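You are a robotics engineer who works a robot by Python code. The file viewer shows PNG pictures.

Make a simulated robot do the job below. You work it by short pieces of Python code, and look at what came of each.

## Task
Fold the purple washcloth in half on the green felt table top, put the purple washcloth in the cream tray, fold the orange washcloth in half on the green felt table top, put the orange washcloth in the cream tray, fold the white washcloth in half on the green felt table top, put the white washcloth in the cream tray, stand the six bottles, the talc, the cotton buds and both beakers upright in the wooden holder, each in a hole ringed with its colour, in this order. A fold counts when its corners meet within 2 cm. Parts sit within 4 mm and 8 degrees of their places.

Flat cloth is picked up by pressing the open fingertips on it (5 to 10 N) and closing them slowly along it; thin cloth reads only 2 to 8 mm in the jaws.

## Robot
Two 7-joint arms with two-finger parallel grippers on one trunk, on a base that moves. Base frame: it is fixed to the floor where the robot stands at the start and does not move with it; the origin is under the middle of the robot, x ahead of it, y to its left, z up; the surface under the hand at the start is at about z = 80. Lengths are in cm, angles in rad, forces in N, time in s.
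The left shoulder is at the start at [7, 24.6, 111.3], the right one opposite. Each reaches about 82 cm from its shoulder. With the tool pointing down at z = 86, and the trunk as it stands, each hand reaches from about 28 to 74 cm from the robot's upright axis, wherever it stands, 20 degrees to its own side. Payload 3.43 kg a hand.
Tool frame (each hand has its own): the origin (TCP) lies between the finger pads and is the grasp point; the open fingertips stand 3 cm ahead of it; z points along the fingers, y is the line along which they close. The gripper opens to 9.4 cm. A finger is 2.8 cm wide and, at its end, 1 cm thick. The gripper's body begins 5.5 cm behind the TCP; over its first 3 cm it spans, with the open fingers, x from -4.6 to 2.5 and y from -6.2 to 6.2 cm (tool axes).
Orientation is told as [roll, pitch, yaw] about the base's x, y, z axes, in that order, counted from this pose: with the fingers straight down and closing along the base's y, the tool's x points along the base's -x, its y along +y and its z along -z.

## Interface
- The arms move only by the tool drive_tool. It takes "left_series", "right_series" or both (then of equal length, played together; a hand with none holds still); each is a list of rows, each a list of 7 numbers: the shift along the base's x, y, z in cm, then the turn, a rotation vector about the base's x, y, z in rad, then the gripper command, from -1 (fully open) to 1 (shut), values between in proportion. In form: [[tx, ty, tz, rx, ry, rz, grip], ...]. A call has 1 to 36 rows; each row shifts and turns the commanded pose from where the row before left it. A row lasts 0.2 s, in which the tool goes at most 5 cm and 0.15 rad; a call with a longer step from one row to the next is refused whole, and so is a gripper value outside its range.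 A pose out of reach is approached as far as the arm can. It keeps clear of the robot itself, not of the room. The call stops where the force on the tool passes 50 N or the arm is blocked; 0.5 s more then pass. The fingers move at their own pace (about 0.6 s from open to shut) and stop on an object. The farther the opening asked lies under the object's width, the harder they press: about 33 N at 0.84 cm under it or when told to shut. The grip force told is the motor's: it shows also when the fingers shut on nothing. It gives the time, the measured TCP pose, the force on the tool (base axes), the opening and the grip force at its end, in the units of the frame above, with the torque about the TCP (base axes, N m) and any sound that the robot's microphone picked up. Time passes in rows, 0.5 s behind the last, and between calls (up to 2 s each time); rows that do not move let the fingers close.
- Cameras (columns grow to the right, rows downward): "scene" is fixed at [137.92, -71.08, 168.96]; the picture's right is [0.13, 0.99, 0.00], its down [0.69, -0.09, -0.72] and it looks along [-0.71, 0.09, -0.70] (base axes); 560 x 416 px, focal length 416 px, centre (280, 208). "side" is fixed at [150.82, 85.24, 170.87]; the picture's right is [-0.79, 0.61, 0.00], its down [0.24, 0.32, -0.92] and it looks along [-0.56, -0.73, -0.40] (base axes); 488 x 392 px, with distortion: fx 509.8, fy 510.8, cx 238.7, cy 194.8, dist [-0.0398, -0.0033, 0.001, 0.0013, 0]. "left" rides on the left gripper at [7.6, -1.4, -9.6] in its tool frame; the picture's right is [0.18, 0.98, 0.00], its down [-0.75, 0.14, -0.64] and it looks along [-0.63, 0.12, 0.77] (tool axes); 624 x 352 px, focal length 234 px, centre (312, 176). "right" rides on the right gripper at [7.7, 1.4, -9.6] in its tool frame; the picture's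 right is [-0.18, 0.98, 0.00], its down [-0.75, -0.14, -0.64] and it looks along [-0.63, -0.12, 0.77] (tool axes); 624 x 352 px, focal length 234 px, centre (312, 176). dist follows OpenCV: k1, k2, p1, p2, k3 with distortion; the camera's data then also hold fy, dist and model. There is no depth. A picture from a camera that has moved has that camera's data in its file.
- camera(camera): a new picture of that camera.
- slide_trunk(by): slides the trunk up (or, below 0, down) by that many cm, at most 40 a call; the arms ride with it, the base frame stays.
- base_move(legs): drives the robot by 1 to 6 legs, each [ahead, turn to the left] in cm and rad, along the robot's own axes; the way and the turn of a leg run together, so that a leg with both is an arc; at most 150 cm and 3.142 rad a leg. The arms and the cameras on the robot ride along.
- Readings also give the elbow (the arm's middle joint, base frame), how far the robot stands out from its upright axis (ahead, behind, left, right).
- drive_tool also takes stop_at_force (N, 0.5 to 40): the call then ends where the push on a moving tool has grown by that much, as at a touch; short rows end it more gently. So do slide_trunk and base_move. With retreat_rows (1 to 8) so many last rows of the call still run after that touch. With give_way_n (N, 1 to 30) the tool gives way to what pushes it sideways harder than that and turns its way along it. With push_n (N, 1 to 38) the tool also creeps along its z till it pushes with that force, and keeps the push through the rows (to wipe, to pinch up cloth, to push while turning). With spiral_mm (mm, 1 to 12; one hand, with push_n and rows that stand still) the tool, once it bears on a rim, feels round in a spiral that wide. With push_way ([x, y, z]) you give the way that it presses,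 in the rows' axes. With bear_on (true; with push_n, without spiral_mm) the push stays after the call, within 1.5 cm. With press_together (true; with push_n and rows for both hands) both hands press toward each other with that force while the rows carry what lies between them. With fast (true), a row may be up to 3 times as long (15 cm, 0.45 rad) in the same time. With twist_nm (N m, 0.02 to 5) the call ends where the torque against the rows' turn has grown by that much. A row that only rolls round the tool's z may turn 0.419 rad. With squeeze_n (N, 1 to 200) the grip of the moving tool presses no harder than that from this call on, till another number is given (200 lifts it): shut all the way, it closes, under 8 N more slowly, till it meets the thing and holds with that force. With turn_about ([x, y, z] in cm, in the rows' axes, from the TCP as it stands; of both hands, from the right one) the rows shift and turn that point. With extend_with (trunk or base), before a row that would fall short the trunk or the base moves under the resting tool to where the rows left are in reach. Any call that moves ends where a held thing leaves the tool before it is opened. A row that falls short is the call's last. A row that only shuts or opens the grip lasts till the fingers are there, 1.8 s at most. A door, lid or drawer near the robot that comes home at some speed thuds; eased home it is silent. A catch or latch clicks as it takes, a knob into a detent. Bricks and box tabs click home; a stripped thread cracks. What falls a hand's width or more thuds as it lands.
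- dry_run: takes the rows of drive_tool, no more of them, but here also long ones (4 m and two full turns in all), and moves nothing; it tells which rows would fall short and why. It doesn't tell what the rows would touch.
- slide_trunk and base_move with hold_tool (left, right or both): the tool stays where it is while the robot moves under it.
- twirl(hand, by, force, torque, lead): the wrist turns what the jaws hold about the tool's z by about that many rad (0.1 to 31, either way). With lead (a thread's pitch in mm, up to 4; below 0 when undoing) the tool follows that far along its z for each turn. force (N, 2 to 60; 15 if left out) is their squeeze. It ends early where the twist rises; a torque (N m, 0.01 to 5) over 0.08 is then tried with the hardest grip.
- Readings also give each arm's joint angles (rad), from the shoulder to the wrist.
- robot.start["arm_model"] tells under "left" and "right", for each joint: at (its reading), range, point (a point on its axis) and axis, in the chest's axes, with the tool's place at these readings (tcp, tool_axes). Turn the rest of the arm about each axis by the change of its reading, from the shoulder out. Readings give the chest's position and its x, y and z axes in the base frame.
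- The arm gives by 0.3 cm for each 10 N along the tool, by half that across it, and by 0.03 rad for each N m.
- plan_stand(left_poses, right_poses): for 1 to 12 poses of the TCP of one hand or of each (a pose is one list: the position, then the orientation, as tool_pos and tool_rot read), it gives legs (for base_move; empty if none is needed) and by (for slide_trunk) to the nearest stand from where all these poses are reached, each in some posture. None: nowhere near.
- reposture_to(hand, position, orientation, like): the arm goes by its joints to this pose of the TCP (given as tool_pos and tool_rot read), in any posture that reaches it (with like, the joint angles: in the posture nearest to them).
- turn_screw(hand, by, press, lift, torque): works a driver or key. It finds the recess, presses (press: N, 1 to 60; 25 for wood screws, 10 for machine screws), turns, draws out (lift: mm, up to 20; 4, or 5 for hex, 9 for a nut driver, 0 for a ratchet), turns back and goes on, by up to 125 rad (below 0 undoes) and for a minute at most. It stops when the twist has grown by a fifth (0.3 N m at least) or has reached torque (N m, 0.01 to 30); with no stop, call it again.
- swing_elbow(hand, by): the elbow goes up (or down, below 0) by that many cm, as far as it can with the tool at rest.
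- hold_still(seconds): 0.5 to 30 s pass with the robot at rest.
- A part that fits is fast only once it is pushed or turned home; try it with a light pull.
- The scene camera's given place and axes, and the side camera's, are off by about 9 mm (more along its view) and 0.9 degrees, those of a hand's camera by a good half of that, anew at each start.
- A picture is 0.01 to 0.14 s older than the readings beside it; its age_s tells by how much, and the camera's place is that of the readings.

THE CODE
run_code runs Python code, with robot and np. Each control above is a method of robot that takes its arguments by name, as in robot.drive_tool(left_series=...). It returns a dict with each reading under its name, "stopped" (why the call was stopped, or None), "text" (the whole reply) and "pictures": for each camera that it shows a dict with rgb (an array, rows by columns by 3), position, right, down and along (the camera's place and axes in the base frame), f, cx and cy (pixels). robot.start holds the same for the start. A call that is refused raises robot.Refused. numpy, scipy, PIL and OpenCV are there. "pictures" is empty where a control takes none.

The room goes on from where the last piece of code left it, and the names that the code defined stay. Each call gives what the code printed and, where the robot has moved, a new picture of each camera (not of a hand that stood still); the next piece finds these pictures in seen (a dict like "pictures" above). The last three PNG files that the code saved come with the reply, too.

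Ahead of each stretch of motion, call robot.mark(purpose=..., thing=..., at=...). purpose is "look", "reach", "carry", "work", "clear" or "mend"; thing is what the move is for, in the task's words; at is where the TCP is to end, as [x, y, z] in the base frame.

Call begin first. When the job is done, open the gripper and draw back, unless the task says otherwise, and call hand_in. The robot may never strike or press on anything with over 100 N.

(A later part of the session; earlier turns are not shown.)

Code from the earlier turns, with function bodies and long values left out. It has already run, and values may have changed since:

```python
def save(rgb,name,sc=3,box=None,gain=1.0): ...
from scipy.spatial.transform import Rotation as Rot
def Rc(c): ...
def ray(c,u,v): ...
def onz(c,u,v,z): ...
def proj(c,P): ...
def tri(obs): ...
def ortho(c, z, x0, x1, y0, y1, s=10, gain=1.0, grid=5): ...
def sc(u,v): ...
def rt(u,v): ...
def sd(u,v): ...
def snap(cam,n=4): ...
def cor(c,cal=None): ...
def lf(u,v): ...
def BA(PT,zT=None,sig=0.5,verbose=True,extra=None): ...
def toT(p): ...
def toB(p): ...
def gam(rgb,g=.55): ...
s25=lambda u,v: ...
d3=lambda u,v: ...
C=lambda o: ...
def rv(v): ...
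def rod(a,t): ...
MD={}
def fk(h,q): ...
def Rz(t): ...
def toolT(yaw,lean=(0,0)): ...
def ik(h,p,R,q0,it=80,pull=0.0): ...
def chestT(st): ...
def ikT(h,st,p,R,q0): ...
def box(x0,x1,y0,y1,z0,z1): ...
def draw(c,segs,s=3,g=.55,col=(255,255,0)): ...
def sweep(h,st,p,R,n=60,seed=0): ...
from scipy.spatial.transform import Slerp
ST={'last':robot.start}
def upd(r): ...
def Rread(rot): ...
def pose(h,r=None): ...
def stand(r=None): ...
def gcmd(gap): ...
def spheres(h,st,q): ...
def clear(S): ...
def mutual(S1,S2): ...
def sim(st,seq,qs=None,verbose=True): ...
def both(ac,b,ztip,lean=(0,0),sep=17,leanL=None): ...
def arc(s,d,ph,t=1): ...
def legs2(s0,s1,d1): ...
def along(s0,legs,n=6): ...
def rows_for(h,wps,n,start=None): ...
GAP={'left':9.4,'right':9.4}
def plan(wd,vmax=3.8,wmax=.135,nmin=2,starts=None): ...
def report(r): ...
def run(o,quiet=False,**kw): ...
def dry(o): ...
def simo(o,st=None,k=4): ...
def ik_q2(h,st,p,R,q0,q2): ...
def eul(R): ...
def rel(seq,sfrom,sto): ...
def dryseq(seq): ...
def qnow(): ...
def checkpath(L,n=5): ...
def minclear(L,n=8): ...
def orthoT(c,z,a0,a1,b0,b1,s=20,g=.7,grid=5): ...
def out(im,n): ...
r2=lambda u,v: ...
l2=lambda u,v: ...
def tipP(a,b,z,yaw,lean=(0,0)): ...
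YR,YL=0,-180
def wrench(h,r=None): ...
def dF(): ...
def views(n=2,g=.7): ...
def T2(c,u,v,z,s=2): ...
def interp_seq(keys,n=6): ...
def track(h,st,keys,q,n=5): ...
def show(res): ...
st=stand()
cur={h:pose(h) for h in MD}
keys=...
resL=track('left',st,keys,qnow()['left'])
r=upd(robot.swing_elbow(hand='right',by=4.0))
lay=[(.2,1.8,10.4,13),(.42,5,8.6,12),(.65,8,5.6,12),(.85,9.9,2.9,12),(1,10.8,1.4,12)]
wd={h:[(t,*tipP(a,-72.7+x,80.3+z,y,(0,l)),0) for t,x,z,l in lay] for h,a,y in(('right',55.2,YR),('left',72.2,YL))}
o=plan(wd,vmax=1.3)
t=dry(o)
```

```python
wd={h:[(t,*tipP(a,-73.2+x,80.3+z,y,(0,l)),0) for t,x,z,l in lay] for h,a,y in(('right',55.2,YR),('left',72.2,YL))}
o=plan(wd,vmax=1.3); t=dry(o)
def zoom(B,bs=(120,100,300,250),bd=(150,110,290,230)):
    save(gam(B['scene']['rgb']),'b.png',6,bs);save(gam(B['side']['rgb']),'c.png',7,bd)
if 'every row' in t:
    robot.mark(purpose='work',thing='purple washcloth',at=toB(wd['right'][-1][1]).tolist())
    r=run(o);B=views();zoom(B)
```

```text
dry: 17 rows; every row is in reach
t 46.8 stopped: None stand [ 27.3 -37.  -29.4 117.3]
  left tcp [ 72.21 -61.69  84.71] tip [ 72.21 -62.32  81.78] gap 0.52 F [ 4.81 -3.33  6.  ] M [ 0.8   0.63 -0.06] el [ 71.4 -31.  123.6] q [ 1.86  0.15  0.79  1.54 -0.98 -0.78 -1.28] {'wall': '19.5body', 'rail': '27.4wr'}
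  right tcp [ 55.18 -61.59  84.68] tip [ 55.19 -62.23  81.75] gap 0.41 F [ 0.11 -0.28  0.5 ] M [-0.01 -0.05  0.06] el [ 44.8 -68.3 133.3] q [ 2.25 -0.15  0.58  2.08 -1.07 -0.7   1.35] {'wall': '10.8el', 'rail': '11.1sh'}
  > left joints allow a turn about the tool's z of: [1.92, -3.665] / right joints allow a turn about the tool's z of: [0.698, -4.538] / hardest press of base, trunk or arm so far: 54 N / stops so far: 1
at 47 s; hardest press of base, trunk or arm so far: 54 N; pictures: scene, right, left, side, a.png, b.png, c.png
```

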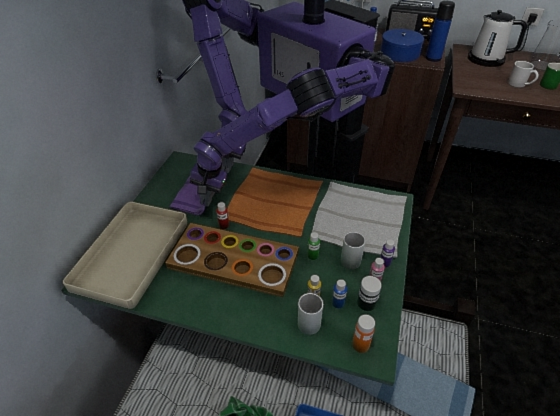

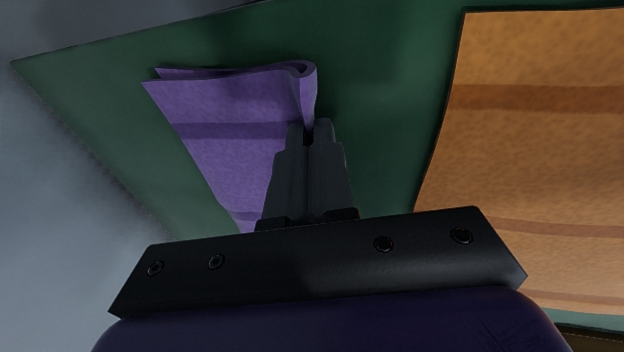

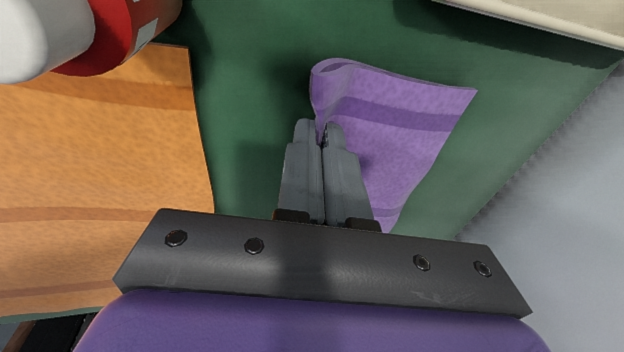

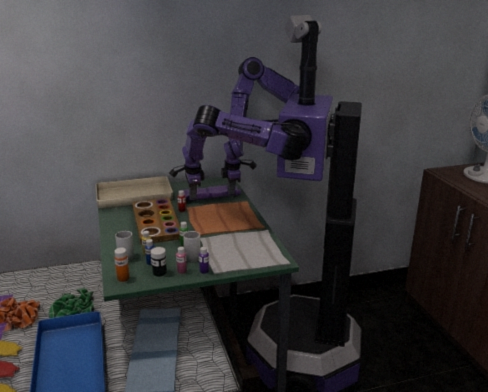

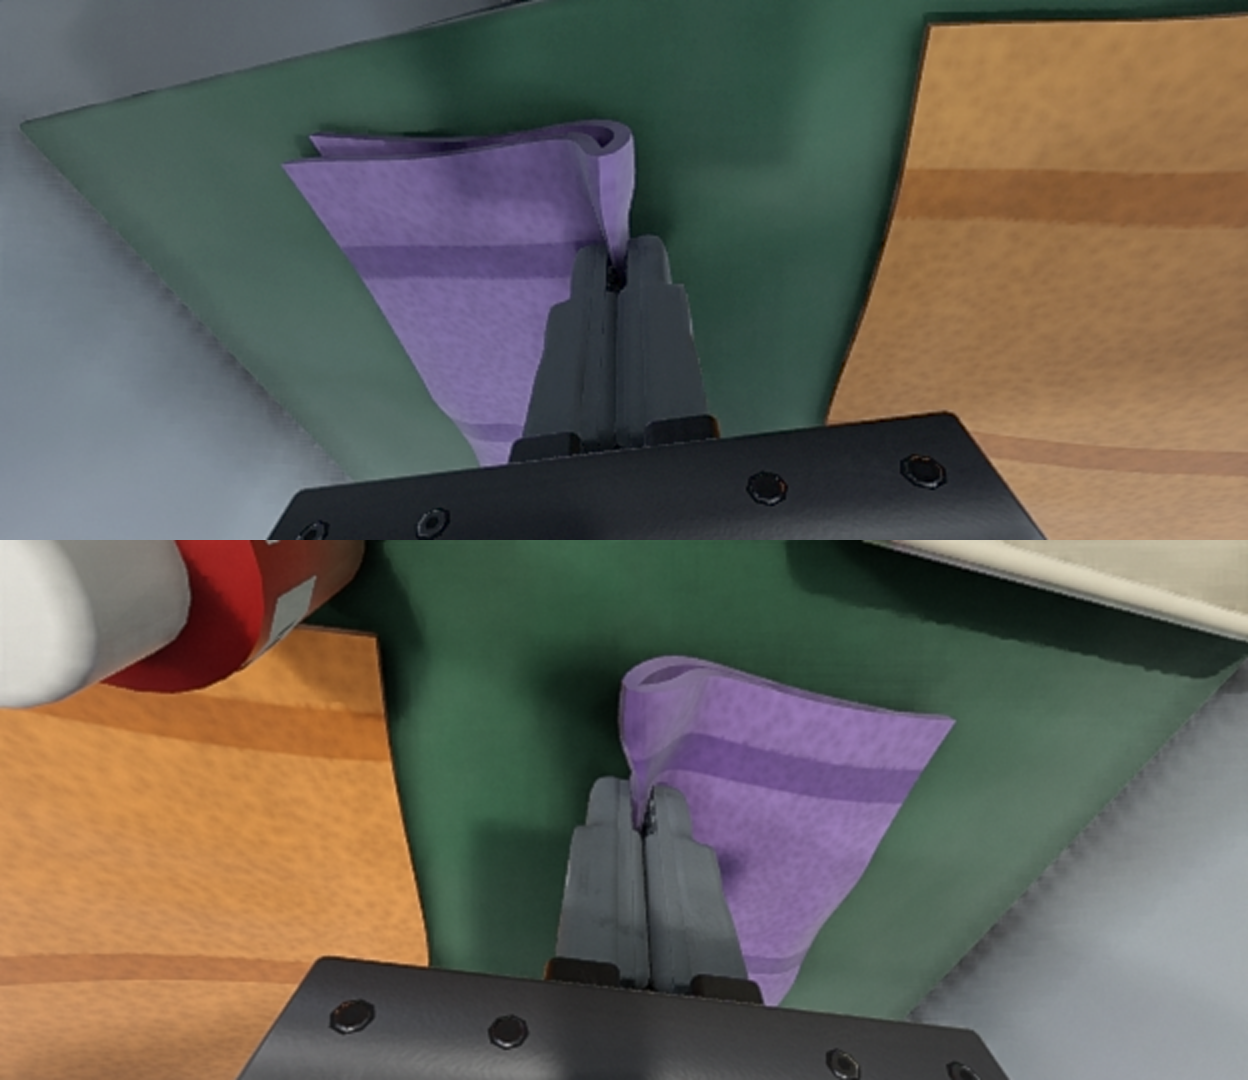

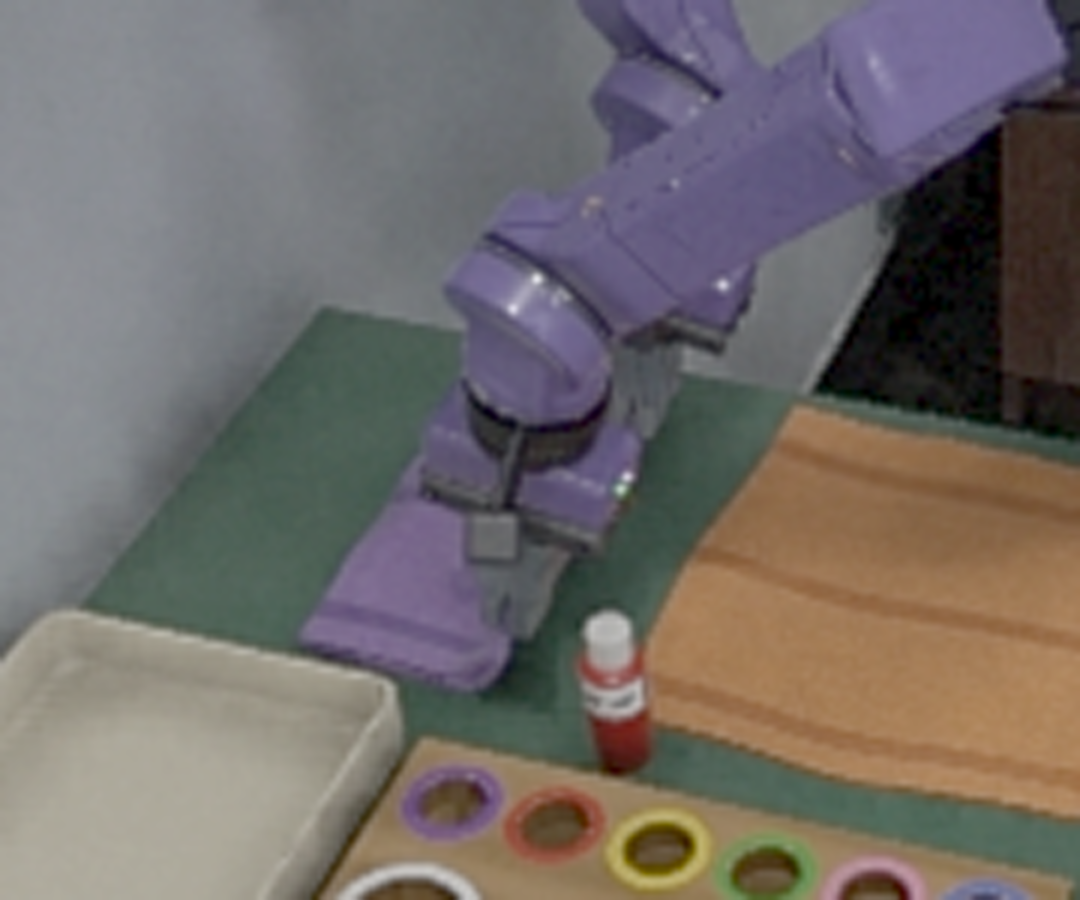

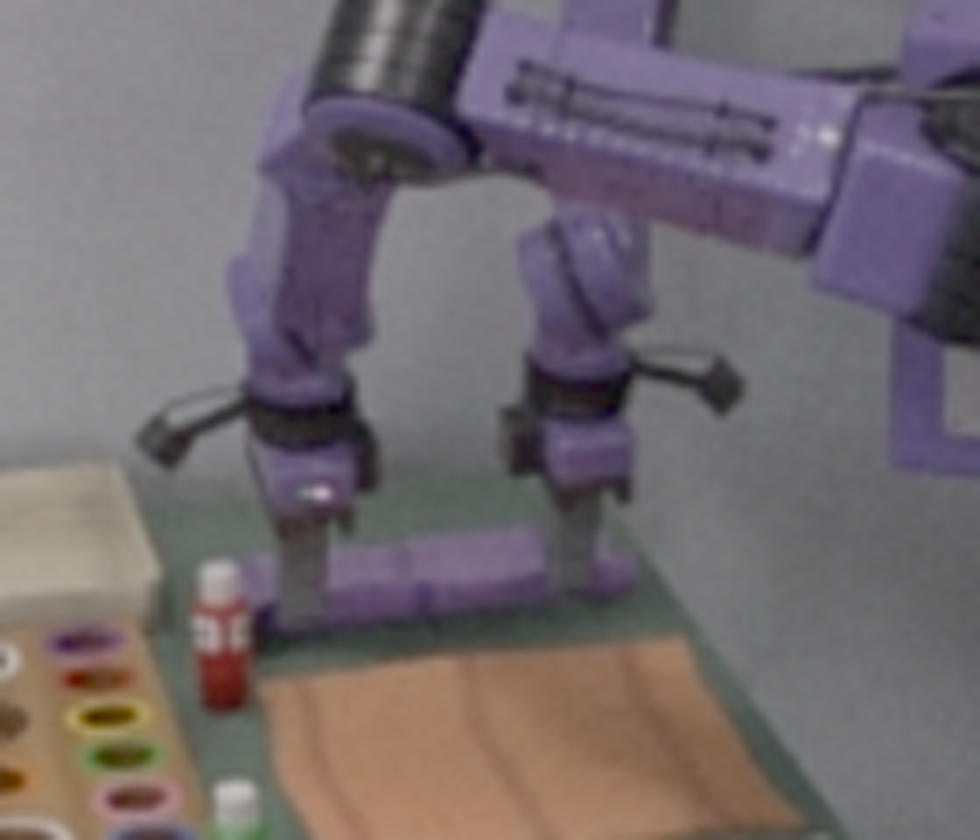

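```python
wd={h:[(.45,*tipP(a,-61.9,81.9,y,(0,11)),4.0),(1,*tipP(a2,-62.3,85.8,y,(0,3)),5.0)] for h,a,a2,y in(('right',55.2,55.2,YR),('left',72.2,71.2,YL))}
o=plan(wd,vmax=1.3,nmin=9); t=dry(o); simo(o,k=3)
if 'every row' in t:
    robot.mark(purpose='clear',thing='purple washcloth',at=toB(wd['right'][-1][1]).tolist())
    r=run(o);B=views();zoom(B)
```

```text
dry: 10 rows; every row is in reach
0 r e0.0 q2 -0.15 q4 2.08 q7 1.34 el[ 45 -68 133] w11el r11sh | l e0.0 q2 0.15 q4 1.54 q7 -1.28 el[ 71 -31 124] w20body r28wr 5.9 wr wr
0 r e0.0 q2 -0.14 q4 2.08 q7 1.34 el[ 45 -69 133] w10el r11sh | l e0.0 q2 0.15 q4 1.54 q7 -1.28 el[ 71 -31 124] w20body r28wr 5.8 wr wr
0 r e0.0 q2 -0.07 q4 2.10 q7 1.28 el[ 44 -70 134] w9el r11sh | l e0.0 q2 0.13 q4 1.52 q7 -1.28 el[ 71 -32 124] w19body r27wr 5.7 wr wr
0 r e0.0 q2 0.10 q4 2.14 q7 1.14 el[ 41 -74 135] w5el r11sh | l e0.0 q2 0.08 q4 1.48 q7 -1.24 el[ 70 -33 125] w18body r24wr 4.9 wr wr
0 r e0.0 q2 0.12 q4 2.15 q7 1.12 el[ 41 -75 135] w4el r11sh | l e0.0 q2 0.07 q4 1.48 q7 -1.24 el[ 70 -33 126] w18body r24wr 4.8 wr wr
t 49.3 stopped: None stand [ 27.3 -37.  -29.4 117.3]
  left tcp [ 71.19 -62.07  88.81] tip [ 71.19 -62.23  85.81] gap 4.93 F [ 4.39 -3.61  5.5 ] M [0.73 0.58 0.03] el [ 69.7 -32.7 125.8] q [ 1.94  0.07  0.83  1.48 -0.76 -1.06 -1.25] {'wall': '18.0body', 'rail': '24.2wr'}
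  right tcp [ 55.19 -62.11  88.82] tip [ 55.19 -62.28  85.82] gap 5.1 F [ 0.02  0.22 -0.4 ] M [-0.06 -0.01  0.02] el [ 40.7 -74.4 135. ] q [ 2.31  0.11  0.62  2.15 -0.96 -0.73  1.12] {'wall': '4.6el', 'rail': '11.1sh'}
  > left joints allow a turn about the tool's z of: [1.92, -2.618] / right joints allow a turn about the tool's z of: [2.094, -4.538] / hardest press of base, trunk or arm so far: 54 N / stops so far: 1
at 49 s; hardest press of base, trunk or arm so far: 54 N; pictures: scene, right, left, side, a.png, b.png, c.png
```

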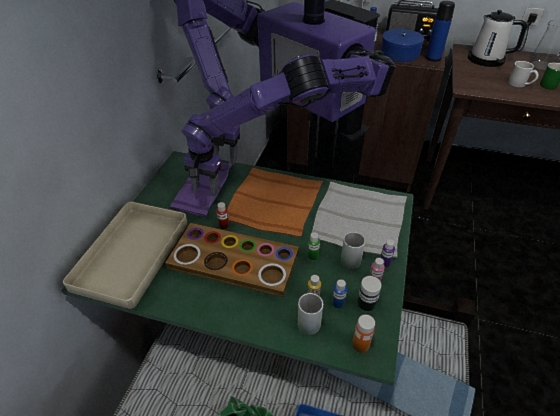

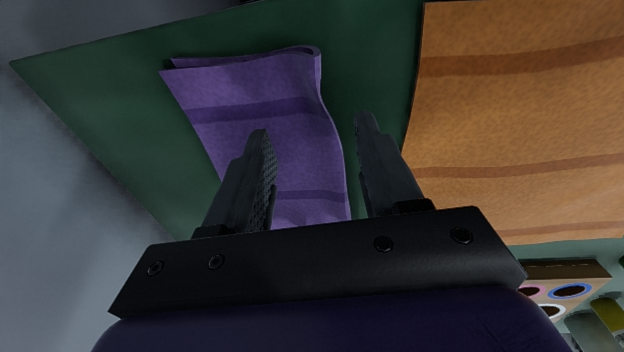

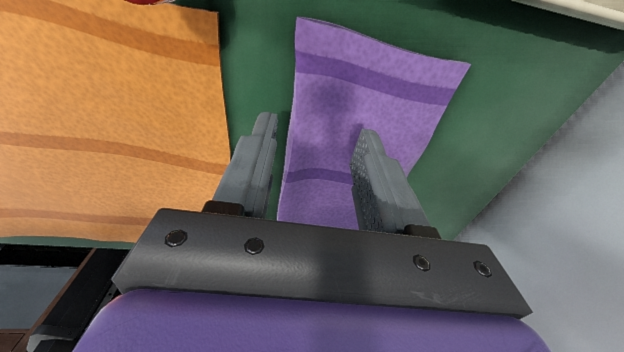

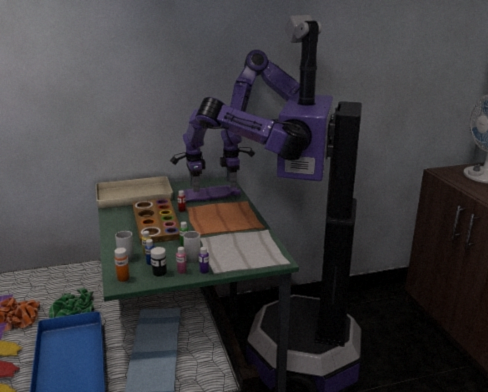

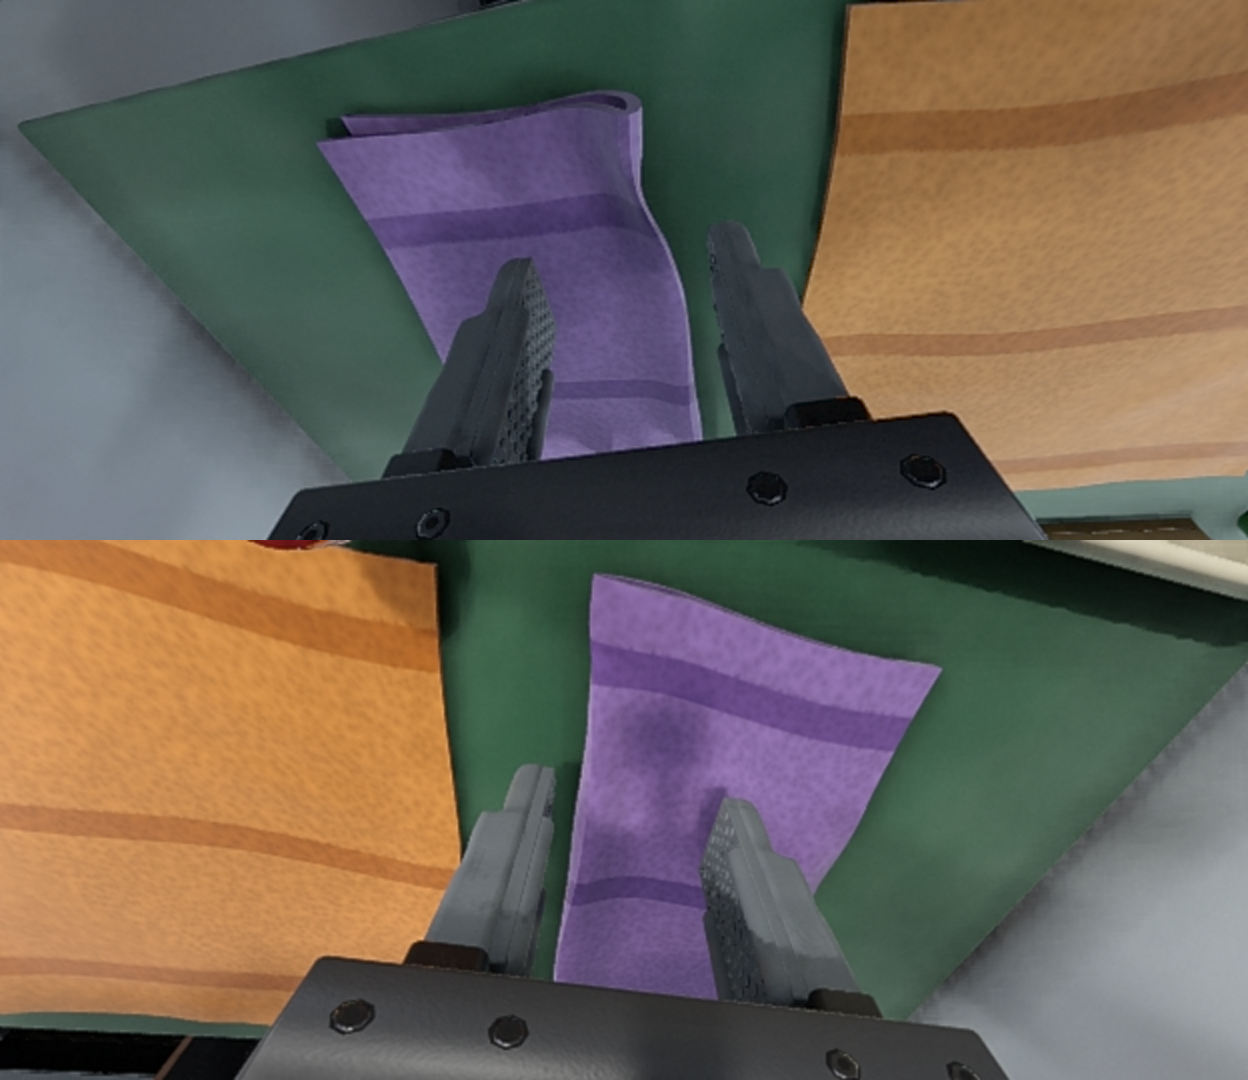

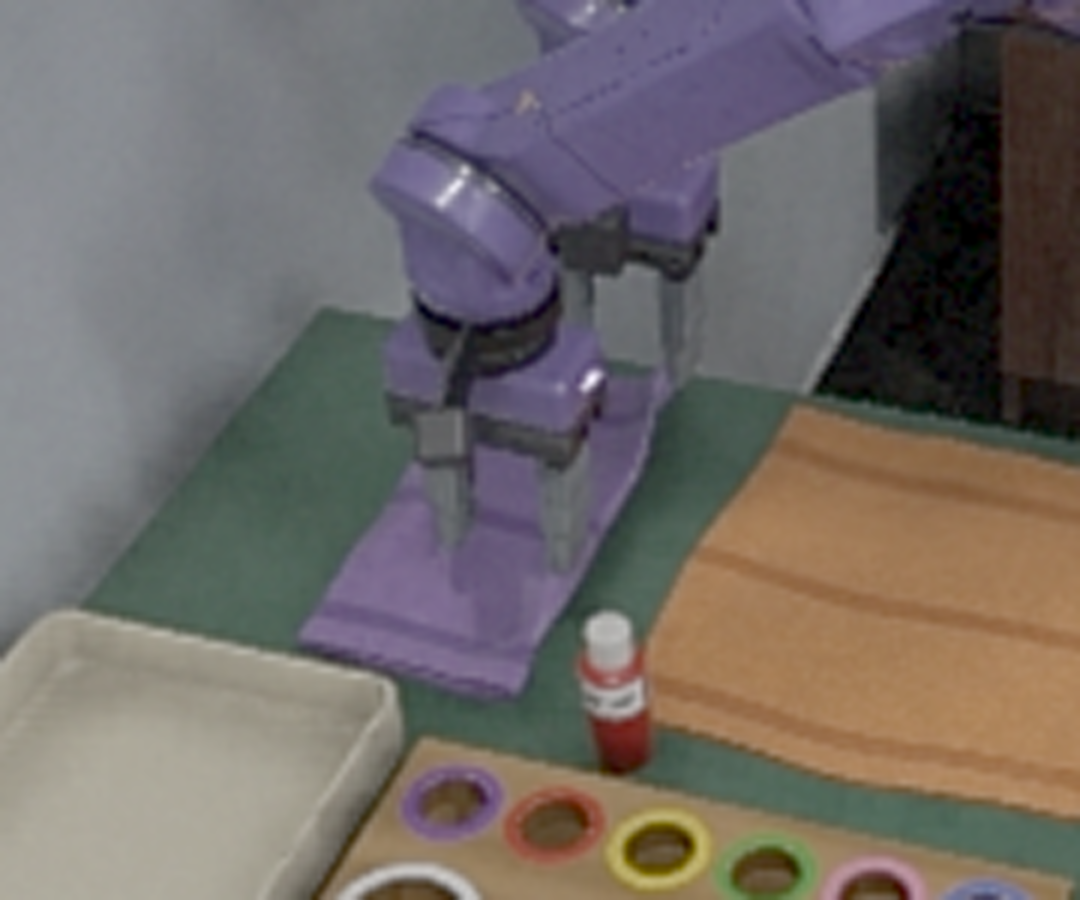

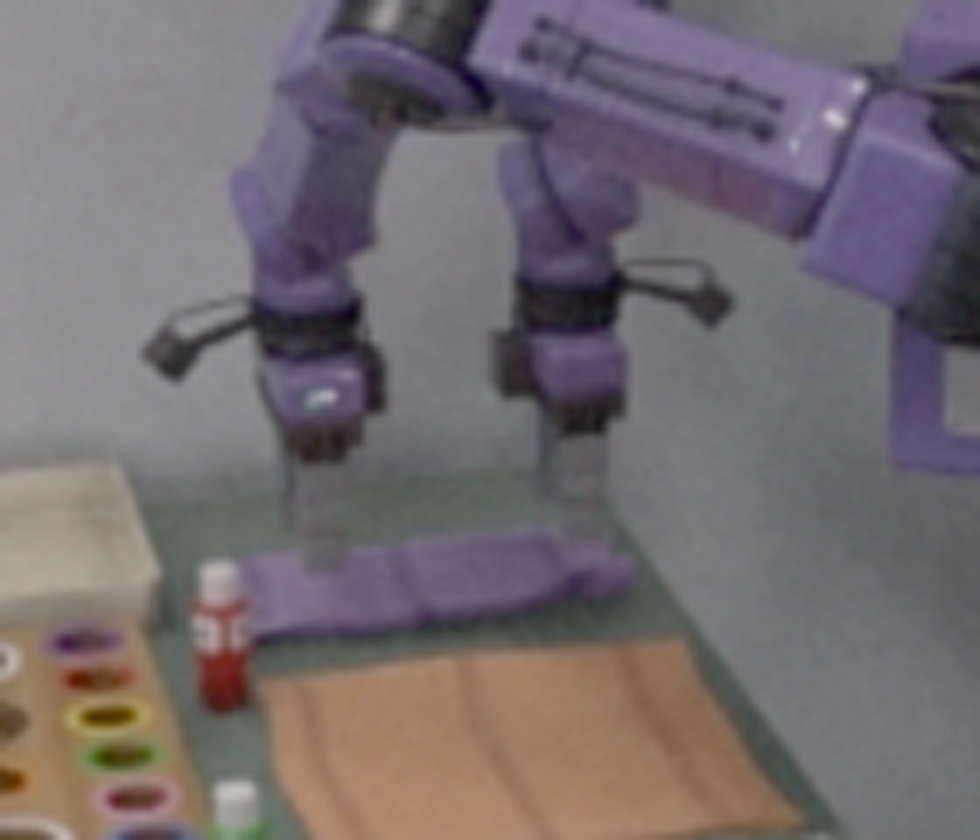

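```python
B={k:snap(k,4) for k in['right','left','scene','side']}
print('near corners',T2(B['right'],317,143,81.0),T2(B['right'],342,117,80.5),' far',T2(B['left'],941,128,81.0))
out(np.hstack([orthoT(B['right'],81.0,47,80,-78,-54,26),orthoT(B['left'],81.0,47,80,-78,-54,26)]),'a.png')
save(B['left']['rgb'],'b.png',6,(280,0,500,130));save(gam(B['right']['rgb']),'c.png',6,(140,30,360,160))
```

```text
near corners [ 50.54 -73.2   81.  ] [ 49.97 -72.09  80.5 ]  far [ 76.4  -72.94  81.  ]
at 49 s; hardest press of base, trunk or arm so far: 54 N; pictures: a.png, b.png, c.png
```

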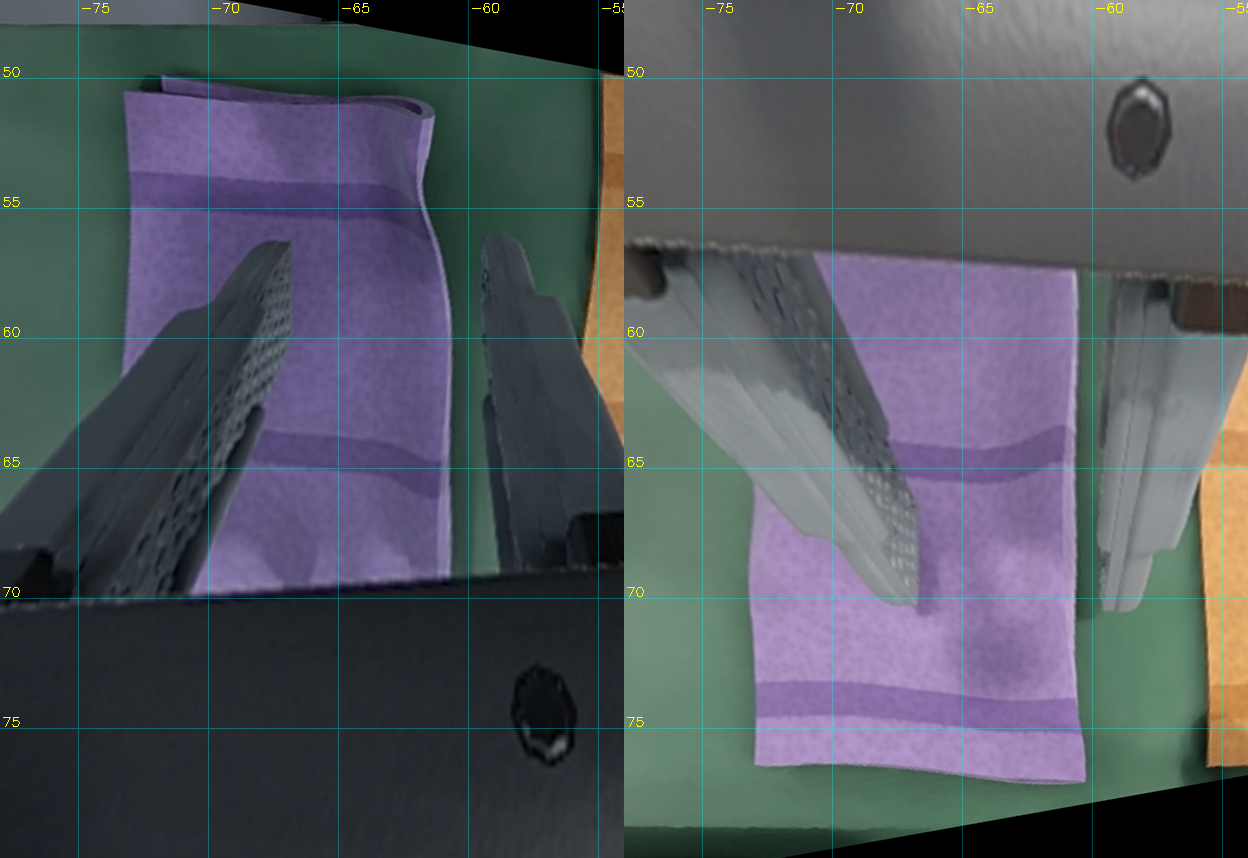

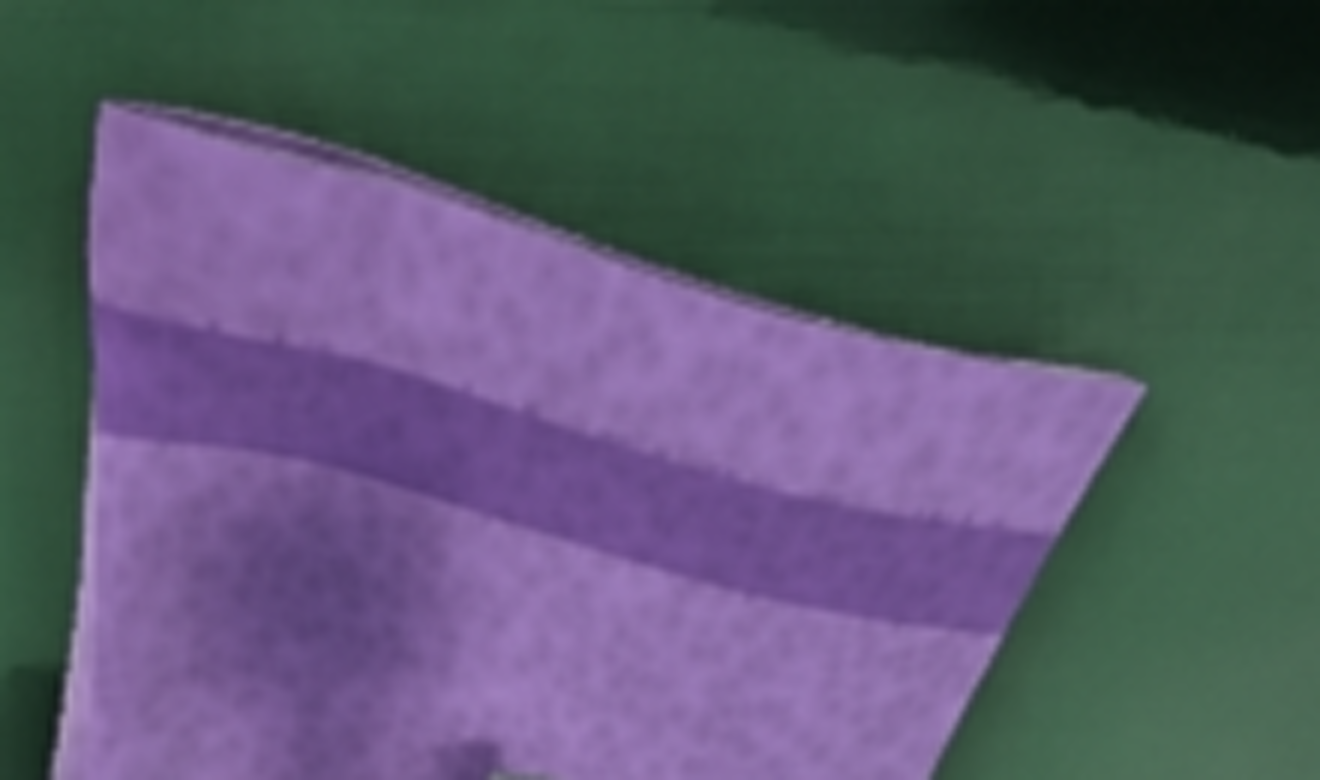

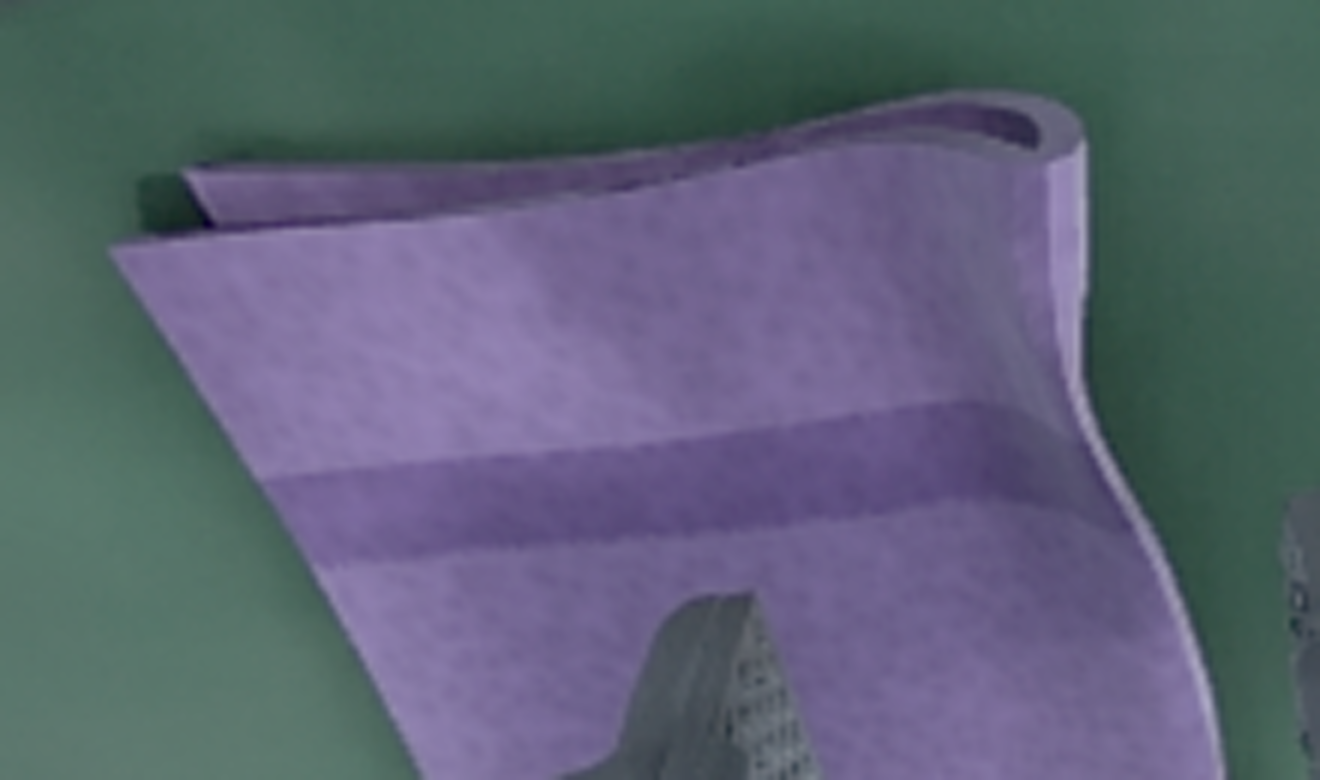

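```python
wd={'right':[(.7,*tipP(56,-62.2,82.2,YR),4.2),(1,*tipP(56,-62.2,80.6,YR),4.2)],'left':[(.7,*tipP(71,-61.8,82.2,YL),4.2),(1,*tipP(71,-61.8,80.6,YL),4.2)]}
o=plan(wd,vmax=1.0); t=dry(o); simo(o,k=4)
Z0={h:wrench(h) for h in MD}
if 'every row' in t:
    robot.mark(purpose='reach',thing='purple washcloth',at=toB(wd['right'][-1][1]).tolist())
    r=run(o);dF();B=views()
```

```text
dry: 8 rows; every row is in reach
0 r e0.0 q2 0.11 q4 2.15 q7 1.12 el[ 41 -74 135] w5el r11sh | l e0.0 q2 0.07 q4 1.48 q7 -1.25 el[ 70 -33 126] w18body r24wr 4.8 wr wr
0 r e0.0 q2 0.10 q4 2.09 q7 1.09 el[ 42 -75 133] w4el r10fa | l e0.0 q2 0.03 q4 1.43 q7 -1.25 el[ 70 -34 124] w18body r24wr 3.9 wr wr
0 r e0.0 q2 0.07 q4 2.05 q7 1.10 el[ 43 -75 131] w4el r9fa | l e0.0 q2 0.00 q4 1.38 q7 -1.25 el[ 69 -35 122] w18body r24wr 3.8 wr wr
t 51.5 stopped: None stand [ 27.3 -37.  -29.5 117.3]
  left tcp [ 71.02 -61.84  83.71] tip [ 71.03 -61.85  80.71] gap 4.23 F [ 4.45 -4.56  7.8 ] M [0.66 0.64 0.06] el [ 69.4 -34.8 122.7] q [ 1.83  0.    0.78  1.39 -0.79 -1.03 -1.26] {'wall': '17.8body', 'rail': '24.0wr'}
  right tcp [ 56.01 -62.24  83.68] tip [ 56.01 -62.25  80.68] gap 4.41 F [-0.28 -0.11  2.3 ] M [-0.05 -0.02  0.06] el [ 43.4 -75.  131.1] q [ 2.15  0.07  0.56  2.05 -1.08 -0.62  1.11] {'wall': '4.1el', 'rail': '9.4fa'}
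  > left joints allow a turn about the tool's z of: [1.92, -2.618] / right joints allow a turn about the tool's z of: [2.269, -4.363] / hardest press of base, trunk or arm so far: 54 N / stops so far: 1
 d left [ 0.06 -0.95  2.3  -0.07  0.06  0.03]
 d right [-0.29 -0.34  2.7   0.01 -0.01  0.04]
at 51 s; hardest press of base, trunk or arm so far: 54 N; pictures: scene, right, left, side, a.png
```

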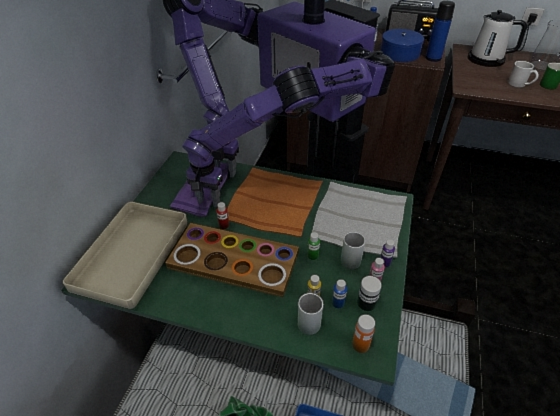

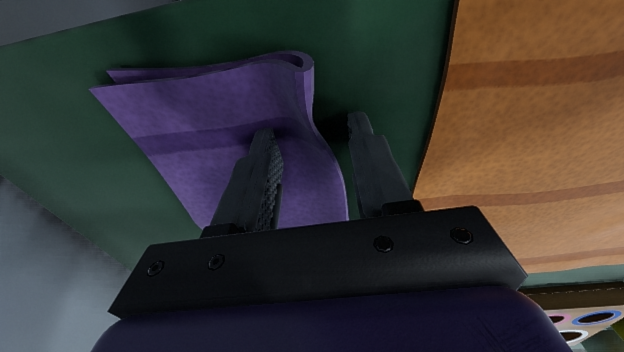

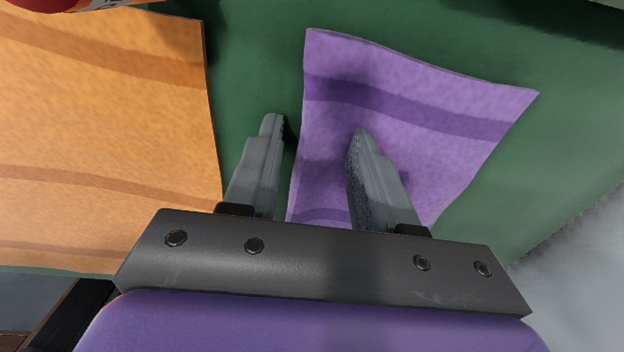

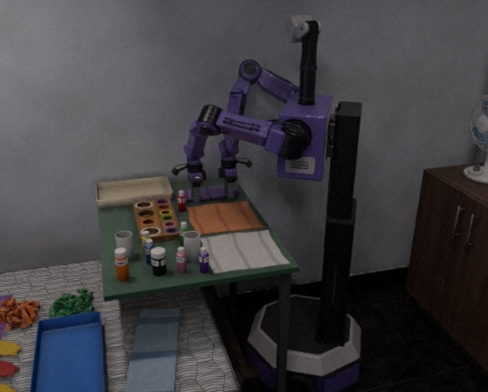

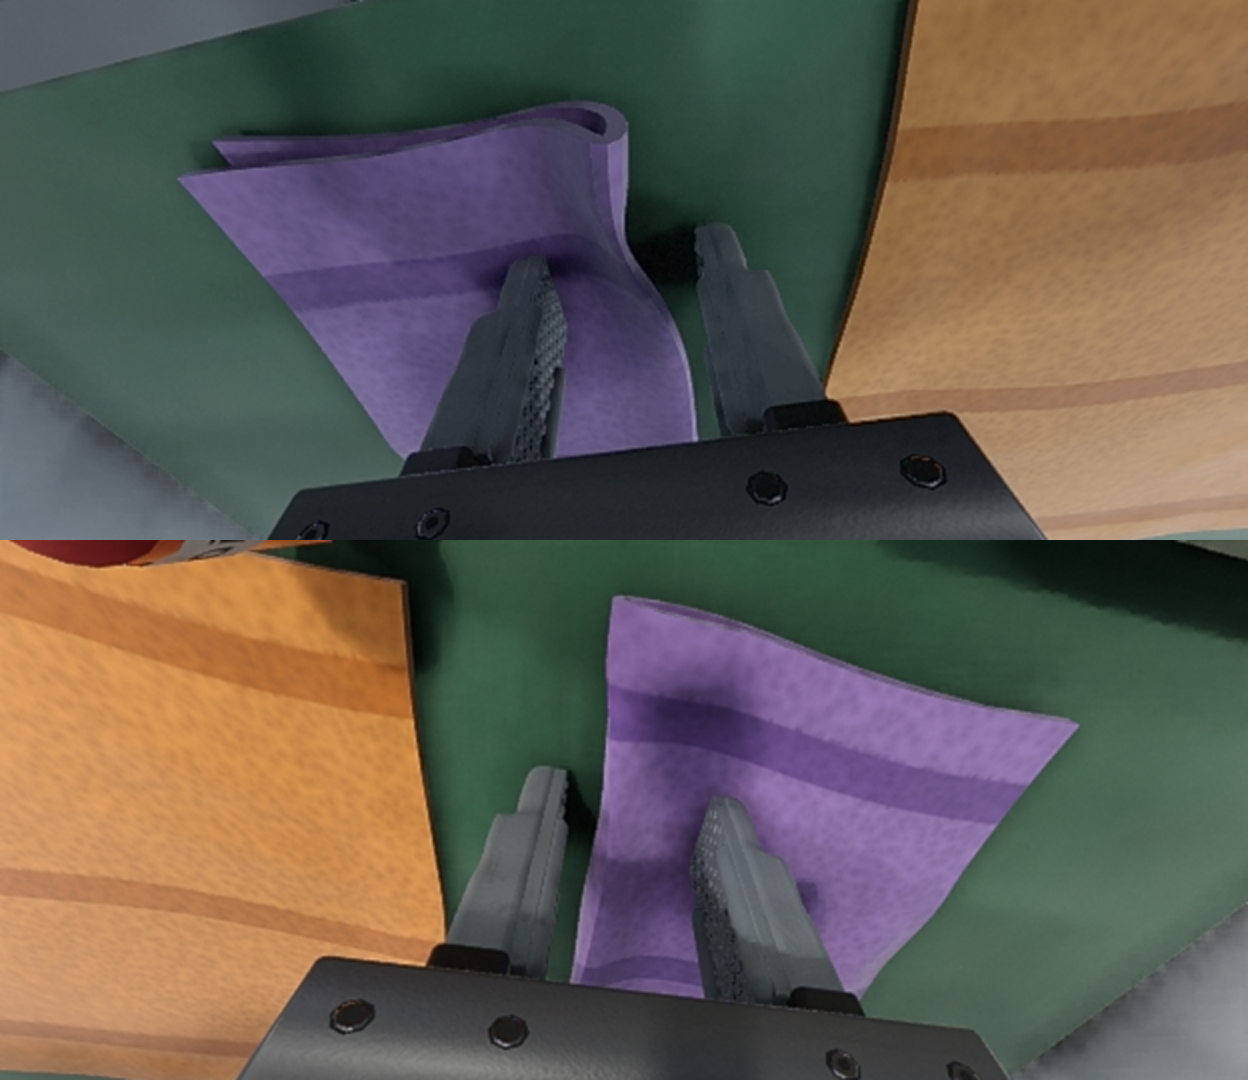

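```python
def closerows(dirT,shift,g0,n=9,dz=-.1):
    d=toB(np.array(dirT,float)); gs=np.linspace(g0,0.9,n+1)
    rows=[[*(d*shift/n+[0,0,dz]),0,0,0,gcmd(g0)]]
    rows+=[[*(d*shift/n*(i<n-1)+[0,0,1e-4*0]),0,0,0,gcmd(gs[i+1])] for i in range(n)]
    rows+=[[0,0,0,0,0,0,1.]]*2
    return np.array(rows,float).tolist()
robot.mark(purpose='work',thing='purple washcloth',at=toB([56,-63.4,83.6]).tolist())
rows=closerows([0,-1,0],1.2,4.2,8)
r=upd(robot.drive_tool(left_series=rows,right_series=rows));report(r);dF();GAP.update(left=0,right=0)
print(r['left_grasp_force'],r['right_grasp_force']);B=views();zoom(B)
```

```text
t 54.9 stopped: None stand [ 27.3 -36.9 -29.4 117.3]
  left tcp [ 70.95 -62.89  83.71] tip [ 70.95 -62.87  80.71] gap 0.46 F [ 4.11 -0.27 10.8 ] M [0.64 0.56 0.07] el [ 68.9 -35.7 122. ] q [ 1.81 -0.04  0.79  1.32 -0.75 -1.07 -1.27] {'wall': '16.7body', 'rail': '23.4wr'}
  right tcp [ 55.99 -63.34  83.67] tip [ 55.98 -63.33  80.67] gap 0.49 F [0.51 1.4  2.3 ] M [ 0.02 -0.02  0.05] el [ 42.9 -75.9 130.9] q [ 2.15  0.11  0.54  2.05 -1.07 -0.62  1.06] {'wall': '3.4el', 'rail': '8.4fa'}
  > left joints allow a turn about the tool's z of: [1.92, -2.618] / right joints allow a turn about the tool's z of: [2.618, -4.363] / hardest press of base, trunk or arm so far: 54 N / stops so far: 1
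 d left [-0.28  3.34  5.3  -0.08 -0.01  0.04]
 d right [ 0.49  1.17  2.7   0.08 -0.01  0.03]
32.8 33.4
at 55 s; hardest press of base, trunk or arm so far: 54 N; pictures: scene, right, left, side, a.png, b.png, c.png
```

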